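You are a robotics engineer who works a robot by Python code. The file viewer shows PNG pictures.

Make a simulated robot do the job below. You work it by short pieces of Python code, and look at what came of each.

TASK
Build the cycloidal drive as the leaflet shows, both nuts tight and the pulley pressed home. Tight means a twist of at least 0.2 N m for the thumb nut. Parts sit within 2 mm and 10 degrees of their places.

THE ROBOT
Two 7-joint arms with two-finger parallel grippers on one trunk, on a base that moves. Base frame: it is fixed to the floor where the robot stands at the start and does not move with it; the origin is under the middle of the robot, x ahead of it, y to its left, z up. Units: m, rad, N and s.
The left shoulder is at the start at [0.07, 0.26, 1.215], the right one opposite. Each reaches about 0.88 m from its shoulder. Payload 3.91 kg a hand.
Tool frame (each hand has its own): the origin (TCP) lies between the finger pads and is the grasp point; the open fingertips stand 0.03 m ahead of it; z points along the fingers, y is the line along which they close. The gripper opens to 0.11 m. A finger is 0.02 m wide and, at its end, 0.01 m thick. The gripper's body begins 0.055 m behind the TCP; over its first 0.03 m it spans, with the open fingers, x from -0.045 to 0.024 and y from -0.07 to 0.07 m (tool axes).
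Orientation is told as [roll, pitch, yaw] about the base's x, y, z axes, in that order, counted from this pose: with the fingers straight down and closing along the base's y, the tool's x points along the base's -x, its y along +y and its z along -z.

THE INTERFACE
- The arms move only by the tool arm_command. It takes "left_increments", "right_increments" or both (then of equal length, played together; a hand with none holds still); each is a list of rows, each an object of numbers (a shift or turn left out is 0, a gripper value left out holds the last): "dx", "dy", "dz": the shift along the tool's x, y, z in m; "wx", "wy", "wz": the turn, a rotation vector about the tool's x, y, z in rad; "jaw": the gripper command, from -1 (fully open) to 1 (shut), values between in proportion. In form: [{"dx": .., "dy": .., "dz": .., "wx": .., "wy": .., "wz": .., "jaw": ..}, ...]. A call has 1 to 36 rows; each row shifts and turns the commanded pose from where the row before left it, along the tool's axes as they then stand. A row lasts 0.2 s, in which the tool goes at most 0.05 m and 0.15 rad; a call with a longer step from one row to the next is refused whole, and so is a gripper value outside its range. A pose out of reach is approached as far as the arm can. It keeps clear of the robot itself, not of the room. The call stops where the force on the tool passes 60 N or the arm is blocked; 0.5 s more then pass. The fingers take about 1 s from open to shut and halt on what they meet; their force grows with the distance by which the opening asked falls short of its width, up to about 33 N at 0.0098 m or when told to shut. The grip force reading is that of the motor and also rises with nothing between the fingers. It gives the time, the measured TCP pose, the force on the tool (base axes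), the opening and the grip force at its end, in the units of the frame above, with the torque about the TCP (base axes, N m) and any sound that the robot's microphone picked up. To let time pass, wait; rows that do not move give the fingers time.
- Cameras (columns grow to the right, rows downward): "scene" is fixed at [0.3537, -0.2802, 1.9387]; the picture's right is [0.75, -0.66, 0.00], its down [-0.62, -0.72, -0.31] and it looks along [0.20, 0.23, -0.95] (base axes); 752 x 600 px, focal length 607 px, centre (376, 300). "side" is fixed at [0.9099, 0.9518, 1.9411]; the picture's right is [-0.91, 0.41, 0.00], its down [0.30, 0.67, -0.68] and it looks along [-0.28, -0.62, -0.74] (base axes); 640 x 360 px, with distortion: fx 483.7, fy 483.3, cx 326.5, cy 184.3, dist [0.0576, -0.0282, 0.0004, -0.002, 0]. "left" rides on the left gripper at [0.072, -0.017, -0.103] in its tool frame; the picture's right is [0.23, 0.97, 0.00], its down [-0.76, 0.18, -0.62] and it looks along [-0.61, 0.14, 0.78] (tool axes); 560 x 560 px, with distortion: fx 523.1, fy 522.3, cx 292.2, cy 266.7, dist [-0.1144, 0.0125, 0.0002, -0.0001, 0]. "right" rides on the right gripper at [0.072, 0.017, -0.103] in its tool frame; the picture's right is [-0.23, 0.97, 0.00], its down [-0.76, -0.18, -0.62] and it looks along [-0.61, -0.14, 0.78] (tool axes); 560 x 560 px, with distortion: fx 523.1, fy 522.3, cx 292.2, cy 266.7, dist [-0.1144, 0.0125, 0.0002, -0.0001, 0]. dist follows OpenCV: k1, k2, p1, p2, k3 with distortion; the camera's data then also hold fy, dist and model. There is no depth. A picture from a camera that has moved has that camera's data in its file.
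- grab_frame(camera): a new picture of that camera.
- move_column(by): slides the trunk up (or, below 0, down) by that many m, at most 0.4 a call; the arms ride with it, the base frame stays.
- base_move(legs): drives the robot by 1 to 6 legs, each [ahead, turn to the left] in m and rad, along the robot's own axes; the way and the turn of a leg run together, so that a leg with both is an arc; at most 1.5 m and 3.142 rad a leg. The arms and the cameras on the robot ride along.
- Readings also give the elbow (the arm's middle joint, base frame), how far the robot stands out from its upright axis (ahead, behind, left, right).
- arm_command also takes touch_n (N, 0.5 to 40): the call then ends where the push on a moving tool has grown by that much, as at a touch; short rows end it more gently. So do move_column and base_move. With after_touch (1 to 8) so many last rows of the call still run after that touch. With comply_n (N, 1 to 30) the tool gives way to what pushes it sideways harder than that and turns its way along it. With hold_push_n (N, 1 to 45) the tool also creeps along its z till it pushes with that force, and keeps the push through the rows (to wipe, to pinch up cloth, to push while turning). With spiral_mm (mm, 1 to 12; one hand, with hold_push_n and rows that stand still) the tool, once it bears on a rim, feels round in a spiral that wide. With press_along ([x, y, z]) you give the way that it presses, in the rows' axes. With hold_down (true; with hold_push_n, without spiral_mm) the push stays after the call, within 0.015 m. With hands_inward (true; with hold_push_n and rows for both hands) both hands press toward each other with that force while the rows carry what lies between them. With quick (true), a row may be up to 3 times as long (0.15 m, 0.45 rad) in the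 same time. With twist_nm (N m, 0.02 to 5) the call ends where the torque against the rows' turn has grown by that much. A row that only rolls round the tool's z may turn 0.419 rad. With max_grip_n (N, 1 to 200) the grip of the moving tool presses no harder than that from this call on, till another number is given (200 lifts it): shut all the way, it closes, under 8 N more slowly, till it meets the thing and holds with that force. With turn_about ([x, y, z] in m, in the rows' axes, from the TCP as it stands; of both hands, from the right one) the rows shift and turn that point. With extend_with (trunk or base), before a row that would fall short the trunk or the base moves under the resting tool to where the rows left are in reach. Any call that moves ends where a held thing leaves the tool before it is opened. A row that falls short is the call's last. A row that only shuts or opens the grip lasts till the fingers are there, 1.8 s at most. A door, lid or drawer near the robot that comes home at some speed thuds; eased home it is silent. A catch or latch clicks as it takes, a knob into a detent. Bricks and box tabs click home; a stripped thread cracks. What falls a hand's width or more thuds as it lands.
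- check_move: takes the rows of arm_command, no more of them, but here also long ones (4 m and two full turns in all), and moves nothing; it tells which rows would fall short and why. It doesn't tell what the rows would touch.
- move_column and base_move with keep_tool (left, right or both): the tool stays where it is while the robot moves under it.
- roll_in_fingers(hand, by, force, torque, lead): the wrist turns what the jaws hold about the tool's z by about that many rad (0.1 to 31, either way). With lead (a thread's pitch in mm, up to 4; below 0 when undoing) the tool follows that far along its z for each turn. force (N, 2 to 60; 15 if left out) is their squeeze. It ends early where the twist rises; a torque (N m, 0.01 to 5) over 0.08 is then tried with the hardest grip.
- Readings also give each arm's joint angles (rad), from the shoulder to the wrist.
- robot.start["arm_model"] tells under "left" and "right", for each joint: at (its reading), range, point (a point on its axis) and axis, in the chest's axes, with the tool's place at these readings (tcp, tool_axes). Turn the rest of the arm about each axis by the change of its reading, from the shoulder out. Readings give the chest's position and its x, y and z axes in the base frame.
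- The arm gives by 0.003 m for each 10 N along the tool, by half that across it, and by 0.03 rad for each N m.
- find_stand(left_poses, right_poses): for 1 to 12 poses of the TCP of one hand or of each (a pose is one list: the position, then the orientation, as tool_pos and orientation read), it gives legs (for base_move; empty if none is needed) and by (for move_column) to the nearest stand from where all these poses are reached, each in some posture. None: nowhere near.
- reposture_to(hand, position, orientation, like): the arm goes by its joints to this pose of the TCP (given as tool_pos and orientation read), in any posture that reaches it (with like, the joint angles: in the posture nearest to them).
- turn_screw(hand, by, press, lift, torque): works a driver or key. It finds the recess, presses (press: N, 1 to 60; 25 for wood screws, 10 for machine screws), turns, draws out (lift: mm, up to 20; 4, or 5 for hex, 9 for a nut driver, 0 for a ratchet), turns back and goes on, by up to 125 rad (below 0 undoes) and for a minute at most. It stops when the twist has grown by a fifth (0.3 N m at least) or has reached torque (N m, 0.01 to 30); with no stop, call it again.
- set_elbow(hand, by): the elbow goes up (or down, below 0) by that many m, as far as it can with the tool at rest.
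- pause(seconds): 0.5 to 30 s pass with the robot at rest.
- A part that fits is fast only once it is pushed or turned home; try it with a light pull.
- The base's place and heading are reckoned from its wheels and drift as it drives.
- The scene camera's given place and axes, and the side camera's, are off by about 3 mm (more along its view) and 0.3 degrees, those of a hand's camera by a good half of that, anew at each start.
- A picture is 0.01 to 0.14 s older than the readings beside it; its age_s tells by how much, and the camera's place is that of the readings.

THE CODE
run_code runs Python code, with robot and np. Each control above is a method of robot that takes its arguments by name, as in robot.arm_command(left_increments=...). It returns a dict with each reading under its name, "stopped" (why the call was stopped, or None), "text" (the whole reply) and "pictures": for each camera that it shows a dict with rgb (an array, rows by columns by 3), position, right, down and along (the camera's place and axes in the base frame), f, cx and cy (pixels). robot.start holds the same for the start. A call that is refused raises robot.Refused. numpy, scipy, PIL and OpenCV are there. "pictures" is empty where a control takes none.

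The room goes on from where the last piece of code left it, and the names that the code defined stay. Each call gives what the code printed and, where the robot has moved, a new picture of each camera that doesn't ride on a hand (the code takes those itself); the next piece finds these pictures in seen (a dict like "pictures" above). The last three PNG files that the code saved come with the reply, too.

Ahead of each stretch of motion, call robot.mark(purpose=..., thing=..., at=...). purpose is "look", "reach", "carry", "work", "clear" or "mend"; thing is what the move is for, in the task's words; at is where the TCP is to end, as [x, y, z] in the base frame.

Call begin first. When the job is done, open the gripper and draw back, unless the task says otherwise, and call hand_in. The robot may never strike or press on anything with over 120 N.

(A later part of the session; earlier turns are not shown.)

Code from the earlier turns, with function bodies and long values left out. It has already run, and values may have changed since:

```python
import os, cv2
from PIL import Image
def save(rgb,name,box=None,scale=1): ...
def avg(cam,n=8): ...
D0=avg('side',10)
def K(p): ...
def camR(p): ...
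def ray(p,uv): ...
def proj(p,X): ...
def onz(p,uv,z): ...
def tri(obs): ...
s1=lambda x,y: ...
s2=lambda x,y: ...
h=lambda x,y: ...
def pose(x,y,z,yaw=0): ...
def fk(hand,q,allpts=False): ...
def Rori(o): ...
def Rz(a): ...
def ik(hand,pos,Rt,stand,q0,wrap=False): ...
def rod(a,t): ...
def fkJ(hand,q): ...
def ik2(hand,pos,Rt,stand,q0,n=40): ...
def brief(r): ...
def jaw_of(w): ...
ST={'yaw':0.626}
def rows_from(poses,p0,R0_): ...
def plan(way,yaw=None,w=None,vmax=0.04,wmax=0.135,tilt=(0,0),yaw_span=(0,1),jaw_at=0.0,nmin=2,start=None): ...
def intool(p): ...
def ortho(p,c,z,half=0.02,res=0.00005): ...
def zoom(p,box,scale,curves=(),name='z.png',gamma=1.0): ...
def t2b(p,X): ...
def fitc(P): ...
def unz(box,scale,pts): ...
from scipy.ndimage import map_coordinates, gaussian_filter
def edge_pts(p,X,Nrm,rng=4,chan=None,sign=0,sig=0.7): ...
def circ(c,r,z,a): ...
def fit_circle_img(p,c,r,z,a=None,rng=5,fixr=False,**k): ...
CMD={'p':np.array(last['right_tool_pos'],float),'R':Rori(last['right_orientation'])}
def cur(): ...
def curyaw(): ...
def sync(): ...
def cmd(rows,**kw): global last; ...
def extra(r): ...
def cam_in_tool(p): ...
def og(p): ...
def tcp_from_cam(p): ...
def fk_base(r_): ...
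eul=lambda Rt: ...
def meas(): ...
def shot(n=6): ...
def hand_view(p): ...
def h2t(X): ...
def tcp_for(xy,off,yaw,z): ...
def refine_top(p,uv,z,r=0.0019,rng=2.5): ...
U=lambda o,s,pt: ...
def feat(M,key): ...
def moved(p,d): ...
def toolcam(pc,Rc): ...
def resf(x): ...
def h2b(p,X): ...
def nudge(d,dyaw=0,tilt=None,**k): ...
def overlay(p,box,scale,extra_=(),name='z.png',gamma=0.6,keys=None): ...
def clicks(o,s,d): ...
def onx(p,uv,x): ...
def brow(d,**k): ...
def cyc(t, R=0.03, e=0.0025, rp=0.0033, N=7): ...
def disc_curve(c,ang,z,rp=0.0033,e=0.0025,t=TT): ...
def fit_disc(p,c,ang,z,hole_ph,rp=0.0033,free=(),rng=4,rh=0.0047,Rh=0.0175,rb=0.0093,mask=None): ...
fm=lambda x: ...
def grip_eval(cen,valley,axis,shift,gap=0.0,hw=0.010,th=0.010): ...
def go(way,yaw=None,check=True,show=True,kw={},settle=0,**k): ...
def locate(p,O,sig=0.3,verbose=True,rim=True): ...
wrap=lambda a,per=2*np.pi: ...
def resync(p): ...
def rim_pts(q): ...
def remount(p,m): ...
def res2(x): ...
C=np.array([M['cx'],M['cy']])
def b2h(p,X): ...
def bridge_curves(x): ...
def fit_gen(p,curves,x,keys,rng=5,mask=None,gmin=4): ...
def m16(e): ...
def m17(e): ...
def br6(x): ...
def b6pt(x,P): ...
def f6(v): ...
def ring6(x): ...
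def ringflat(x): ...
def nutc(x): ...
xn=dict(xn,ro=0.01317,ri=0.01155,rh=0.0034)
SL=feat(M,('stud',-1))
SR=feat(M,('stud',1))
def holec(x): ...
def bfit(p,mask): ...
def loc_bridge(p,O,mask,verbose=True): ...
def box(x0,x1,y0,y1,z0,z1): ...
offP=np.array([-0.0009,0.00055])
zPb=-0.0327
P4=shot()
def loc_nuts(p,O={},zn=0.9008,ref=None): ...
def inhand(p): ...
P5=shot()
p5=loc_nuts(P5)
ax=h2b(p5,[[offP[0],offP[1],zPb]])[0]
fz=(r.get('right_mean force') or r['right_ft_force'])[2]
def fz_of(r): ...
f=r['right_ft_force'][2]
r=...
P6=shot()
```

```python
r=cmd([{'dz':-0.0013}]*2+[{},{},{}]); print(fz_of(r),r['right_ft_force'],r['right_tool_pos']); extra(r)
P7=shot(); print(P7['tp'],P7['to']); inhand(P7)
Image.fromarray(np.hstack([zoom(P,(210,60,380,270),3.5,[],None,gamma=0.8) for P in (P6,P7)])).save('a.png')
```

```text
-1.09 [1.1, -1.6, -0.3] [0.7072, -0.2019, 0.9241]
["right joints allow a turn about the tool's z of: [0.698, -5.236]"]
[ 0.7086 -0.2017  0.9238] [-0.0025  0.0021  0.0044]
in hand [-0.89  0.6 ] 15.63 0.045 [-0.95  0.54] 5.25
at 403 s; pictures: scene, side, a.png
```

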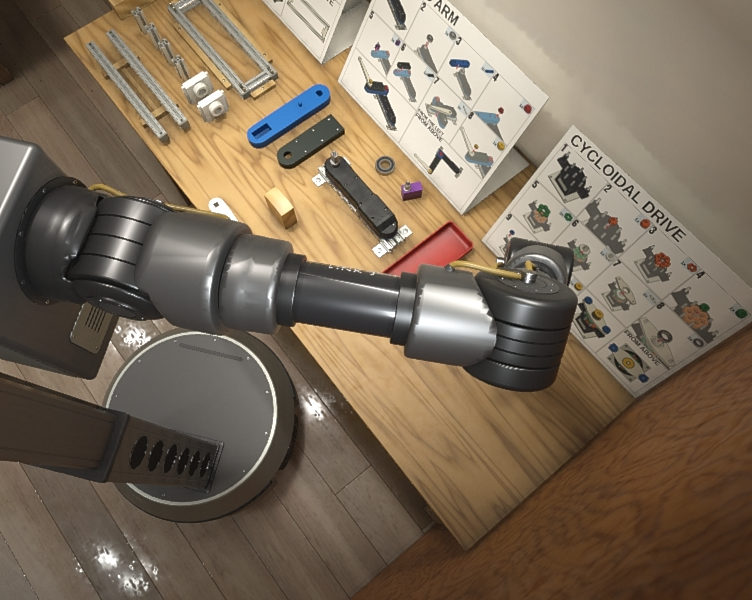

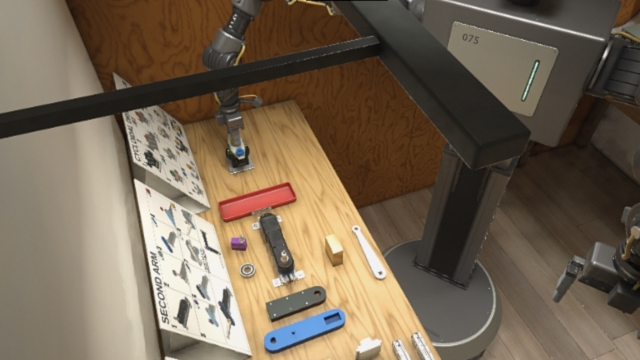

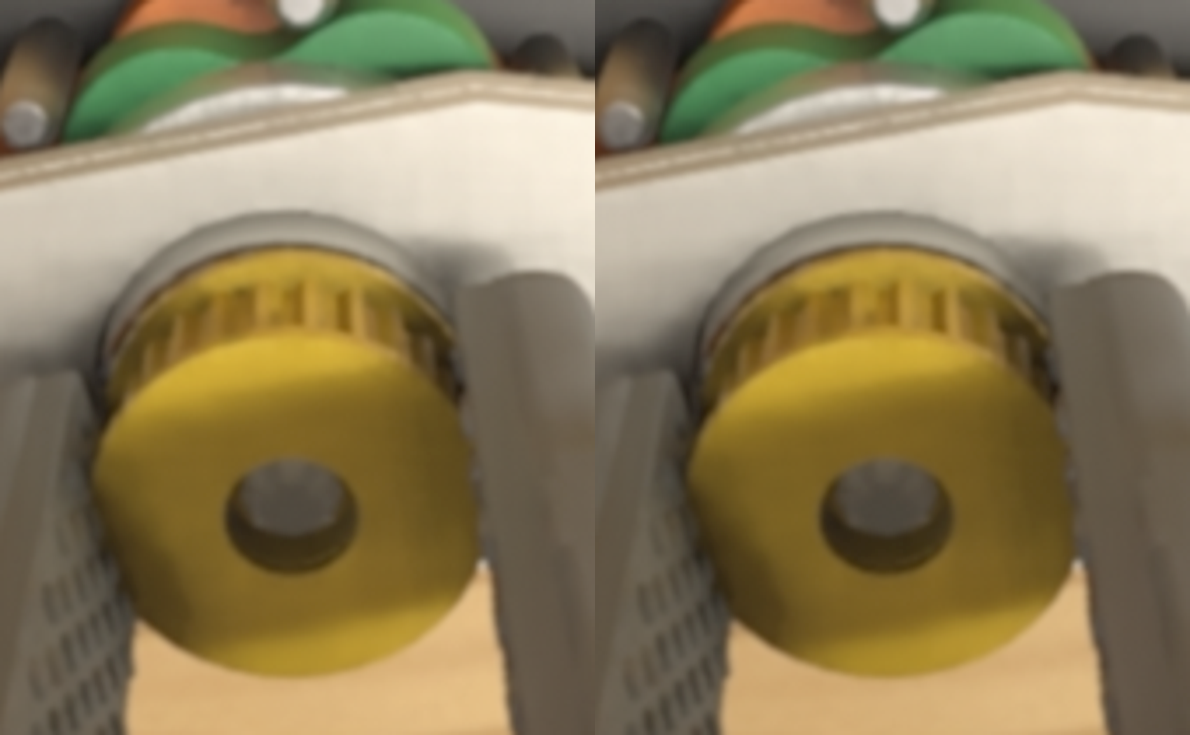

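```python
r=cmd([{'dz':-0.0014}]+[{},{},{}]); print(fz_of(r),r['right_ft_force'],r['right_tool_pos']); extra(r)
P8=shot(); print(P8['tp'],P8['to']); inhand(P8)
Image.fromarray(np.hstack([zoom(P,(210,60,380,270),3.5,[],None,gamma=0.8) for P in (P6,P8)])).save('a.png')
```

```text
-4.12 [1.1, -1.7, -4.2] [0.7074, -0.2019, 0.9253]
["right joints allow a turn about the tool's z of: [0.698, -5.236]"]
[ 0.7076 -0.2014  0.925 ] [-0.0001  0.0014  0.0047]
in hand [-0.89  0.6 ] 15.64 0.043 [-0.95  0.54] 5.25
at 404 s; pictures: scene, side, a.png
```

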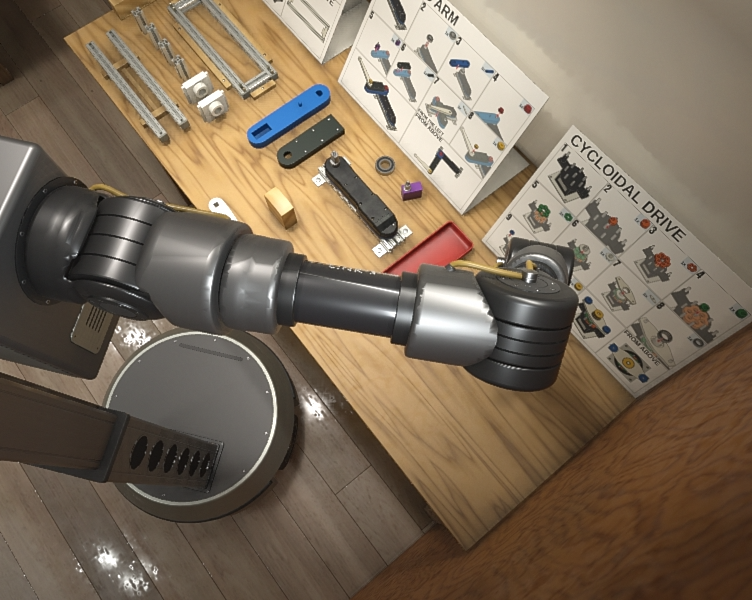

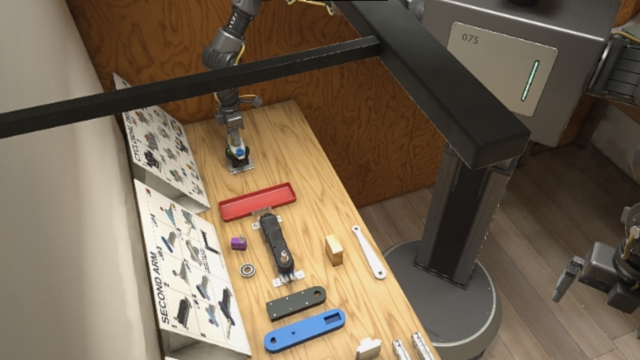

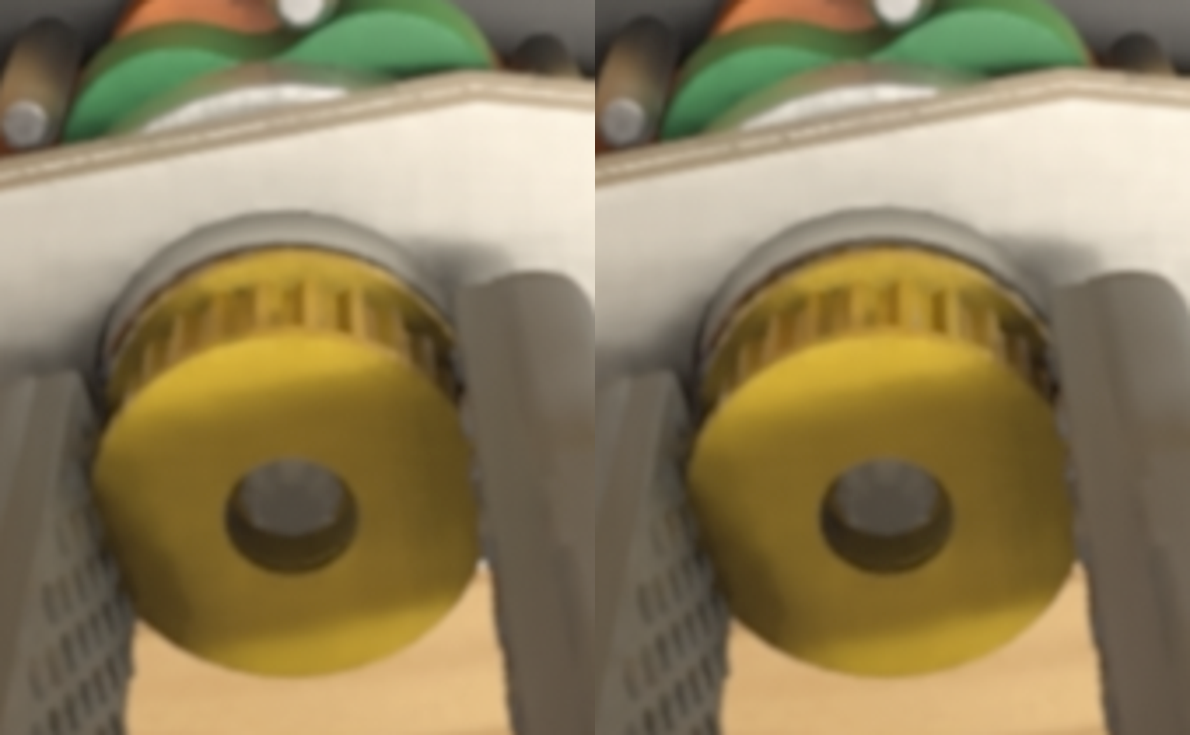

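```python
robot.mark(purpose='clear',thing='pulley',at=[0.61,-0.195,1.02])
r=cmd([{'dz':0.0011},{'dz':0.0011},{'jaw':jaw_of(0.042)}]); brief(r); extra(r)
assert r['right_width']>0.039 and r['right_finger_force']<2
sync(); ST['yaw']=-2*np.pi
p0=CMD['p'].copy()
way=[[p0[0],p0[1],0.945],[p0[0]-0.008,p0[1],0.968],[0.66,-0.197,1.003],[0.61,-0.195,1.02]]
r=go(way,-2*np.pi,w=0.11,jaw_at=0.3,settle=2,vmax=0.03); extra(r)
F1=shot(8); print(F1['tp'],F1['to'])
save(F1['rgb'],'a.png')
uv=proj(F1,[[C[0],C[1],0.88]])[0]; print(uv)
b=(int(uv[0])-160,int(uv[1])-150,int(uv[0])+160,int(uv[1])+90)
zoom(F1,b,3.5,[],'b.png',gamma=0.8);
```

```text
{'stopped': None, 'time_s': 404.8, 'right_tool_pos': [0.7069, -0.2028, 0.9245], 'right_orientation': [0.0, 0.001, 0.004], 'right_ft_force': [0.7, -0.2, 0.3], 'right_torque': [-0.02, 0.0, -0.01], 'right_width': 0.0417, 'right_finger_force': 0.1, 'right_joint angles': [-0.024, 1.623, -0.885, 1.552, -0.663, 0.068, 2.183], 'right_elbow': [0.5637, -0.2449, 1.3712]}
["right joints allow a turn about the tool's z of: [0.698, -5.236]"]
{'stopped': None, 'time_s': 406.9, 'right_tool_pos': [0.6101, -0.1945, 1.0206], 'right_orientation': [-0.003, -0.002, 0.004], 'right_ft_force': [1.0, -0.5, 0.0], 'right_torque': [-0.01, -0.02, -0.01], 'right_width': 0.1097, 'right_finger_force': 0.1, 'right_joint angles': [0.042, 1.993, -1.232, 2.061, -0.353, -0.04, 2.353], 'right_elbow': [0.54, -0.2337, 1.5045]}
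err mm [0.1 0.5 0.6] rows 10
["right joints allow a turn about the tool's z of: [0.698, -5.411]"]
[ 0.6098 -0.1947  1.0193] [-0.0038 -0.0017  0.0055]
[320.6999 237.0977]
at 407 s; pictures: scene, side, a.png, b.png
```

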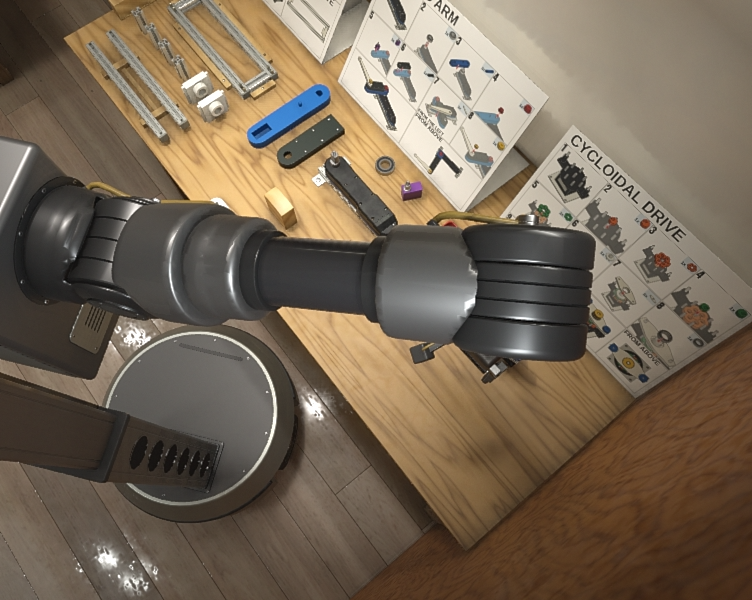

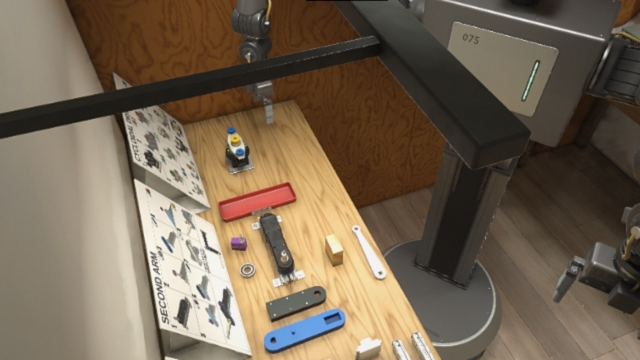

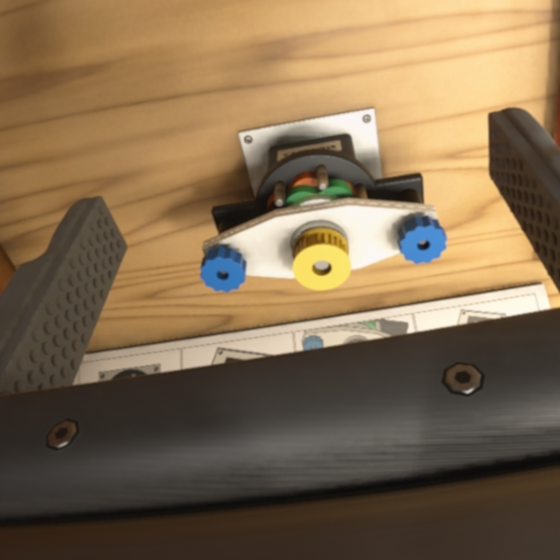

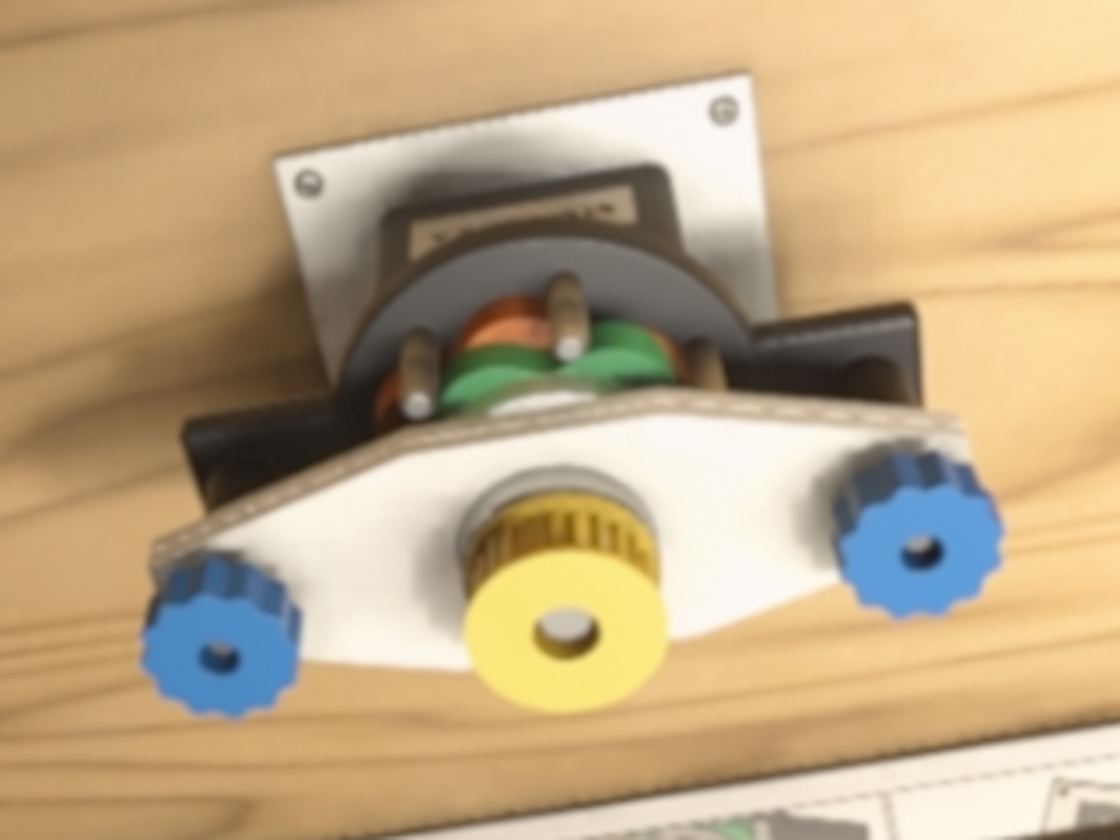

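```python
O=clicks(b[:2],3.5,{('scr',1,-1):(308,183),('scr',-1,-1):(723,110),('pin',5):(568,349),('pin',6):(417,404)})
f1=locate(F1,O)
for nm,S in (('right nut',SR),('left nut',SL)):
    best=None
    for a in np.radians([0,7,15,22]):
        x,cv_=fit_gen(f1,nutc,dict(xn,cx=S[0],cy=S[1],z=0.901,ang=a),['cx','cy','ang'],rng=3)
        if best is None or x['med']<best[0]['med']: best=(x,cv_)
    x=best[0]; uv=proj(f1,[[x['cx'],x['cy'],0.901]])[0]
    zs=np.arange(0.895,0.91,0.0001); d=[np.linalg.norm(onz(f1,[uv],z)[0][:2]-S[:2]) for z in zs]
    print(nm,'top z',round(zs[np.argmin(d)],4),'off axis mm',round(min(d)*1e3,2),'ridge',round(x['ang']%(np.pi/6),3))
c_,r_,med,e=fit_circle_img(f1,C,0.0156,0.906,rng=3); uv=proj(f1,[[c_[0],c_[1],0.906]])[0]
zs=np.arange(0.895,0.915,0.0001); d=[np.linalg.norm(onz(f1,[uv],z)[0][:2]-C) for z in zs]
print('pulley top z',round(zs[np.argmin(d)],4),'off axis mm',round(min(d)*1e3,2))
DF=avg('side',4)
Image.fromarray(np.hstack([zoom(P,(90,60,440,360),2,[],None) for P in (D0,DF)])).save('a.png')
```

```text
d [-0.2587  0.9987  0.5014 -0.1102  0.0051  0.509 ] res [-0.  -0.  -0.   0.   0.2 -0.3 -0.1  0.3] rim 1 
tcp [ 609.5155 -193.6879 1019.7836] [-0.0039 -0.0017  0.006 ] cmd [ 610. -195. 1020.] [-0.  0.  0.]
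right nut top z 0.9008 off axis mm 0.22 ridge 0.428
left nut top z 0.9008 off axis mm 0.08 ridge 0.14
pulley top z 0.9077 off axis mm 0.29
at 407 s; pictures: a.png
```

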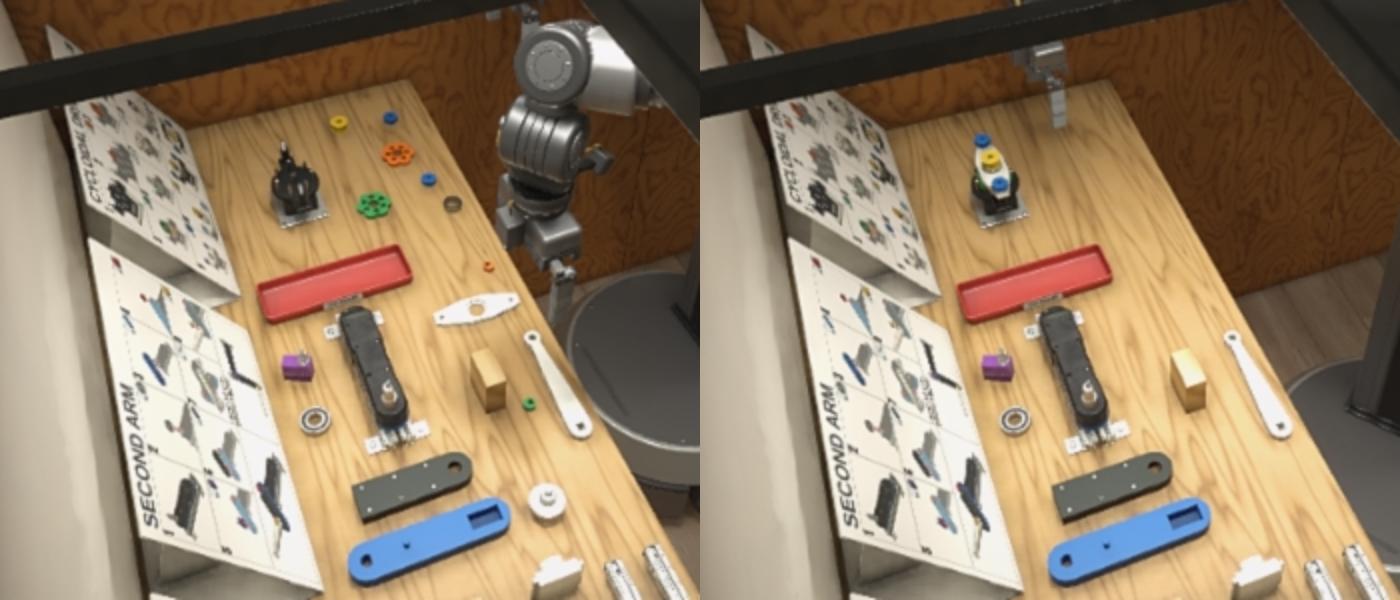

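```python
def blob(p,uv,rad=5):
    return uv
def full_reg(p,O,name):
    q=locate(p,O,rim=False,verbose=False); O2=dict(O)
    for s_,S in ((1,SR),(-1,SL)):
        x,cv_=fit_gen(q,nutc,dict(xn,cx=S[0],cy=S[1],z=0.9008,ang=0.428 if s_==1 else 0.145),['cx','cy','ang'],rng=2.5)
        O2[('pt',s_*0.055,0,0.9008)]=proj(q,[[x['cx'],x['cy'],0.9008]])[0]
    q=locate(p,O2,rim=False,verbose=False)
    ch,rh,medh,eh=fit_circle_img(q,C,0.0052,0.9065,rng=3)
    a=np.r_[np.radians(np.arange(-50,51,5)),np.radians(np.arange(130,231,5))]
    c_,r_,med,e=fit_circle_img(q,C,0.0156,0.9065,a=a,rng=3)
    cb,rb,medb,eb=fit_circle_img(q,C,0.0161,0.8859,a=np.radians(np.arange(130,231,4)),rng=2,fixr=True)
    print(name,'bore',np.round((ch-C)*1e3,2),round(rh*1e3,2),'rim',np.round((c_-C)*1e3,2),round(r_*1e3,2),'bearing foot',np.round((cb-C)*1e3,2),'cam',np.round(q['position'],4))
    return q
O6=clicks((40,0),2.2,{('scr',1,-1):(314,47),('pin',5):(564,133),('pin',6):(392,210)})
g4=full_reg(P4,O6,'P4'); g6=full_reg(P6,O6,'P6'); g8=full_reg(P8,O6,'P8'); gF=full_reg(F1,O,'F1')
a=np.radians(np.arange(120,241,6)); ims=[]
for g in (g6,g8,gF):
    uv=proj(g,[[C[0]-0.016,C[1],0.888]])[0]; s=np.linalg.norm(g['position']-[C[0],C[1],0.89]); h=int(9.5/s); sc_=520/(2*h)
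    cur_=[proj(g,circ(C,0.0161,0.8859,a)[0]),proj(g,circ(C,0.0156,0.8915,a)[0]),proj(g,circ(C,0.0156,0.9065,np.arange(0,6.28,.1))[0])]
    ims.append(cv2.resize(zoom(g,(int(uv[0])-h,int(uv[1])-h,int(uv[0])+h,int(uv[1])+int(1.7*h)),sc_,cur_,None,gamma=0.9),(520,702)))
Image.fromarray(np.hstack(ims)).save('a.png')
```

```text
P4 bore [ 0.2  -0.07] 5.26 rim [ 0.13 -0.12] 15.66 bearing foot [-0.56 -0.48] cam [ 0.6346 -0.1847  1.0277]
P6 bore [0.26 0.01] 5.27 rim [ 0.2  -0.06] 15.68 bearing foot [-0.66 -0.58] cam [ 0.6344 -0.1845  1.0279]
P8 bore [ 0.71 -0.14] 5.3 rim [ 0.64 -0.21] 15.78 bearing foot [-0.67 -0.48] cam [ 0.6345 -0.1848  1.0288]
F1 bore [0.92 0.05] 5.08 rim [1.   0.12] 15.83 bearing foot [-0.29 -0.44] cam [ 0.5362 -0.1772  1.1229]
at 407 s; pictures: a.png
```

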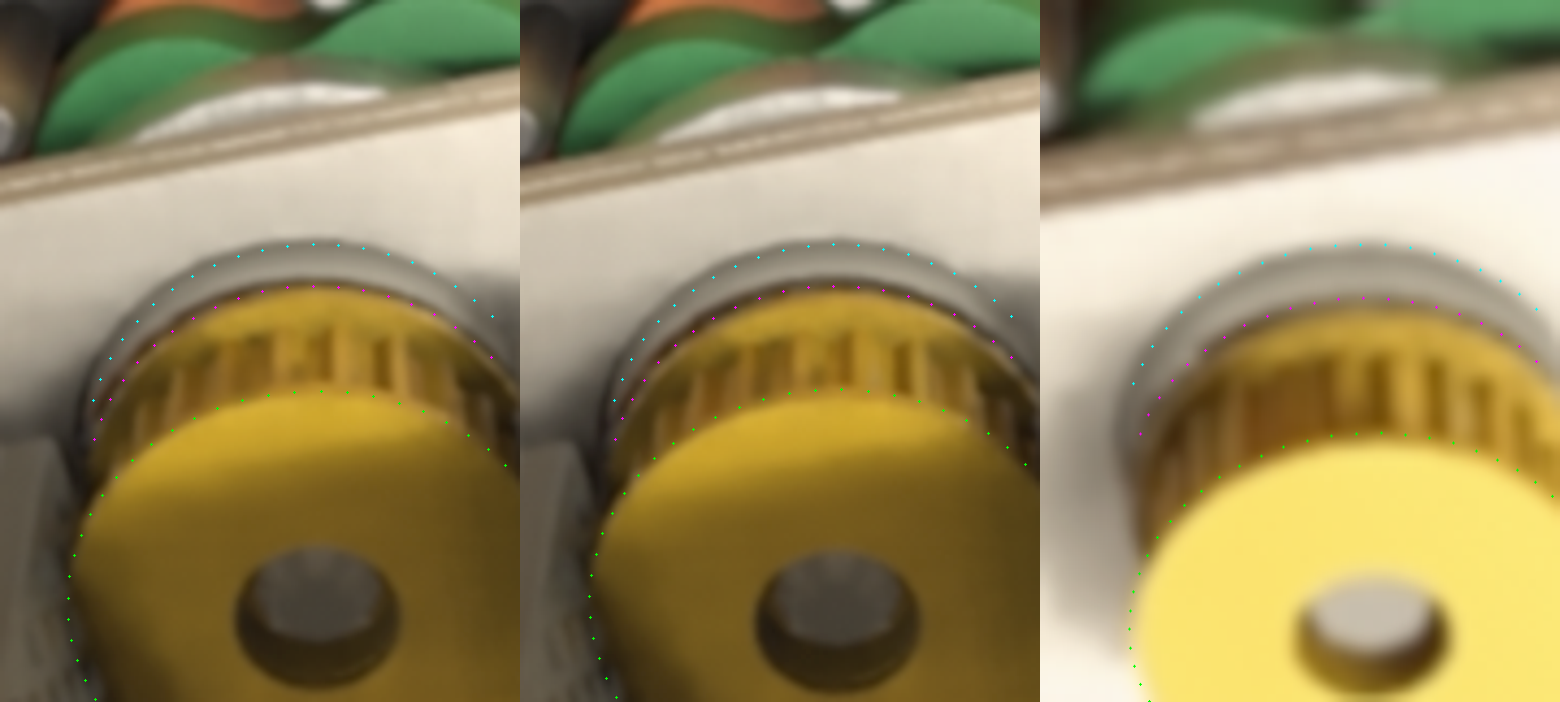

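```python
ims=[]
for nm,g in (('P4',g4),('P6',g6),('P8',g8),('F1',gF)):
    a=np.r_[np.radians(np.arange(-50,51,5)),np.radians(np.arange(130,231,5))]
    c_,r_,med,e=fit_circle_img(g,C,0.0156,0.9065,a=a,rng=3)
    tn=(c_[0]-g['position'][0])/(g['position'][2]-0.9065)
    xs=np.arange(-0.007,0.007,0.00005)
    d=(c_-g['position'][:2]); d/=np.linalg.norm(d)
    uv=proj(g,np.c_[c_[0]+xs*d[0],c_[1]+xs*d[1],np.full(len(xs),0.9065)])
    v=map_coordinates(g['rgb'][...,2].astype(float),[uv[:,1],uv[:,0]],order=3)
    gr=np.gradient(v); m=(xs>-0.002)&(xs<0.0042); i=np.where(m)[0][np.argmin(gr[m])]
    print(nm,'stub edge mm',round(xs[i]*1e3,2),'tan',round(tn,3),'depth (r=4) mm',round((0.004-xs[i])/tn*1e3,2))
    ims.append(cv2.resize(ortho(g,c_,0.9065,half=0.008,res=0.00005),(320,320)))
Image.fromarray(np.hstack(ims)).save('a.png')
```

```text
P4 stub edge mm 1.7 tan 0.608 depth (r=4) mm 3.78
P6 stub edge mm 1.65 tan 0.61 depth (r=4) mm 3.85
P8 stub edge mm 1.65 tan 0.608 depth (r=4) mm 3.86
F1 stub edge mm 1.1 tan 0.8 depth (r=4) mm 3.63
at 407 s; pictures: a.png
```

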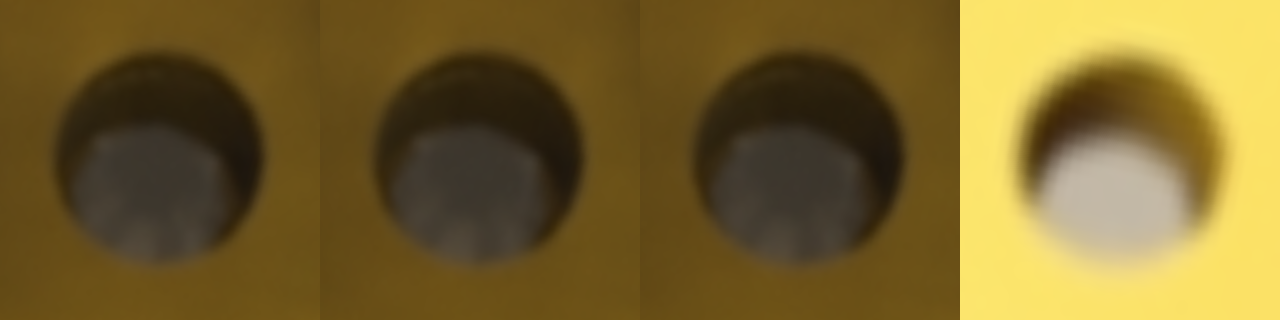

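Request:
hand_in()

```text
Handed in.
```

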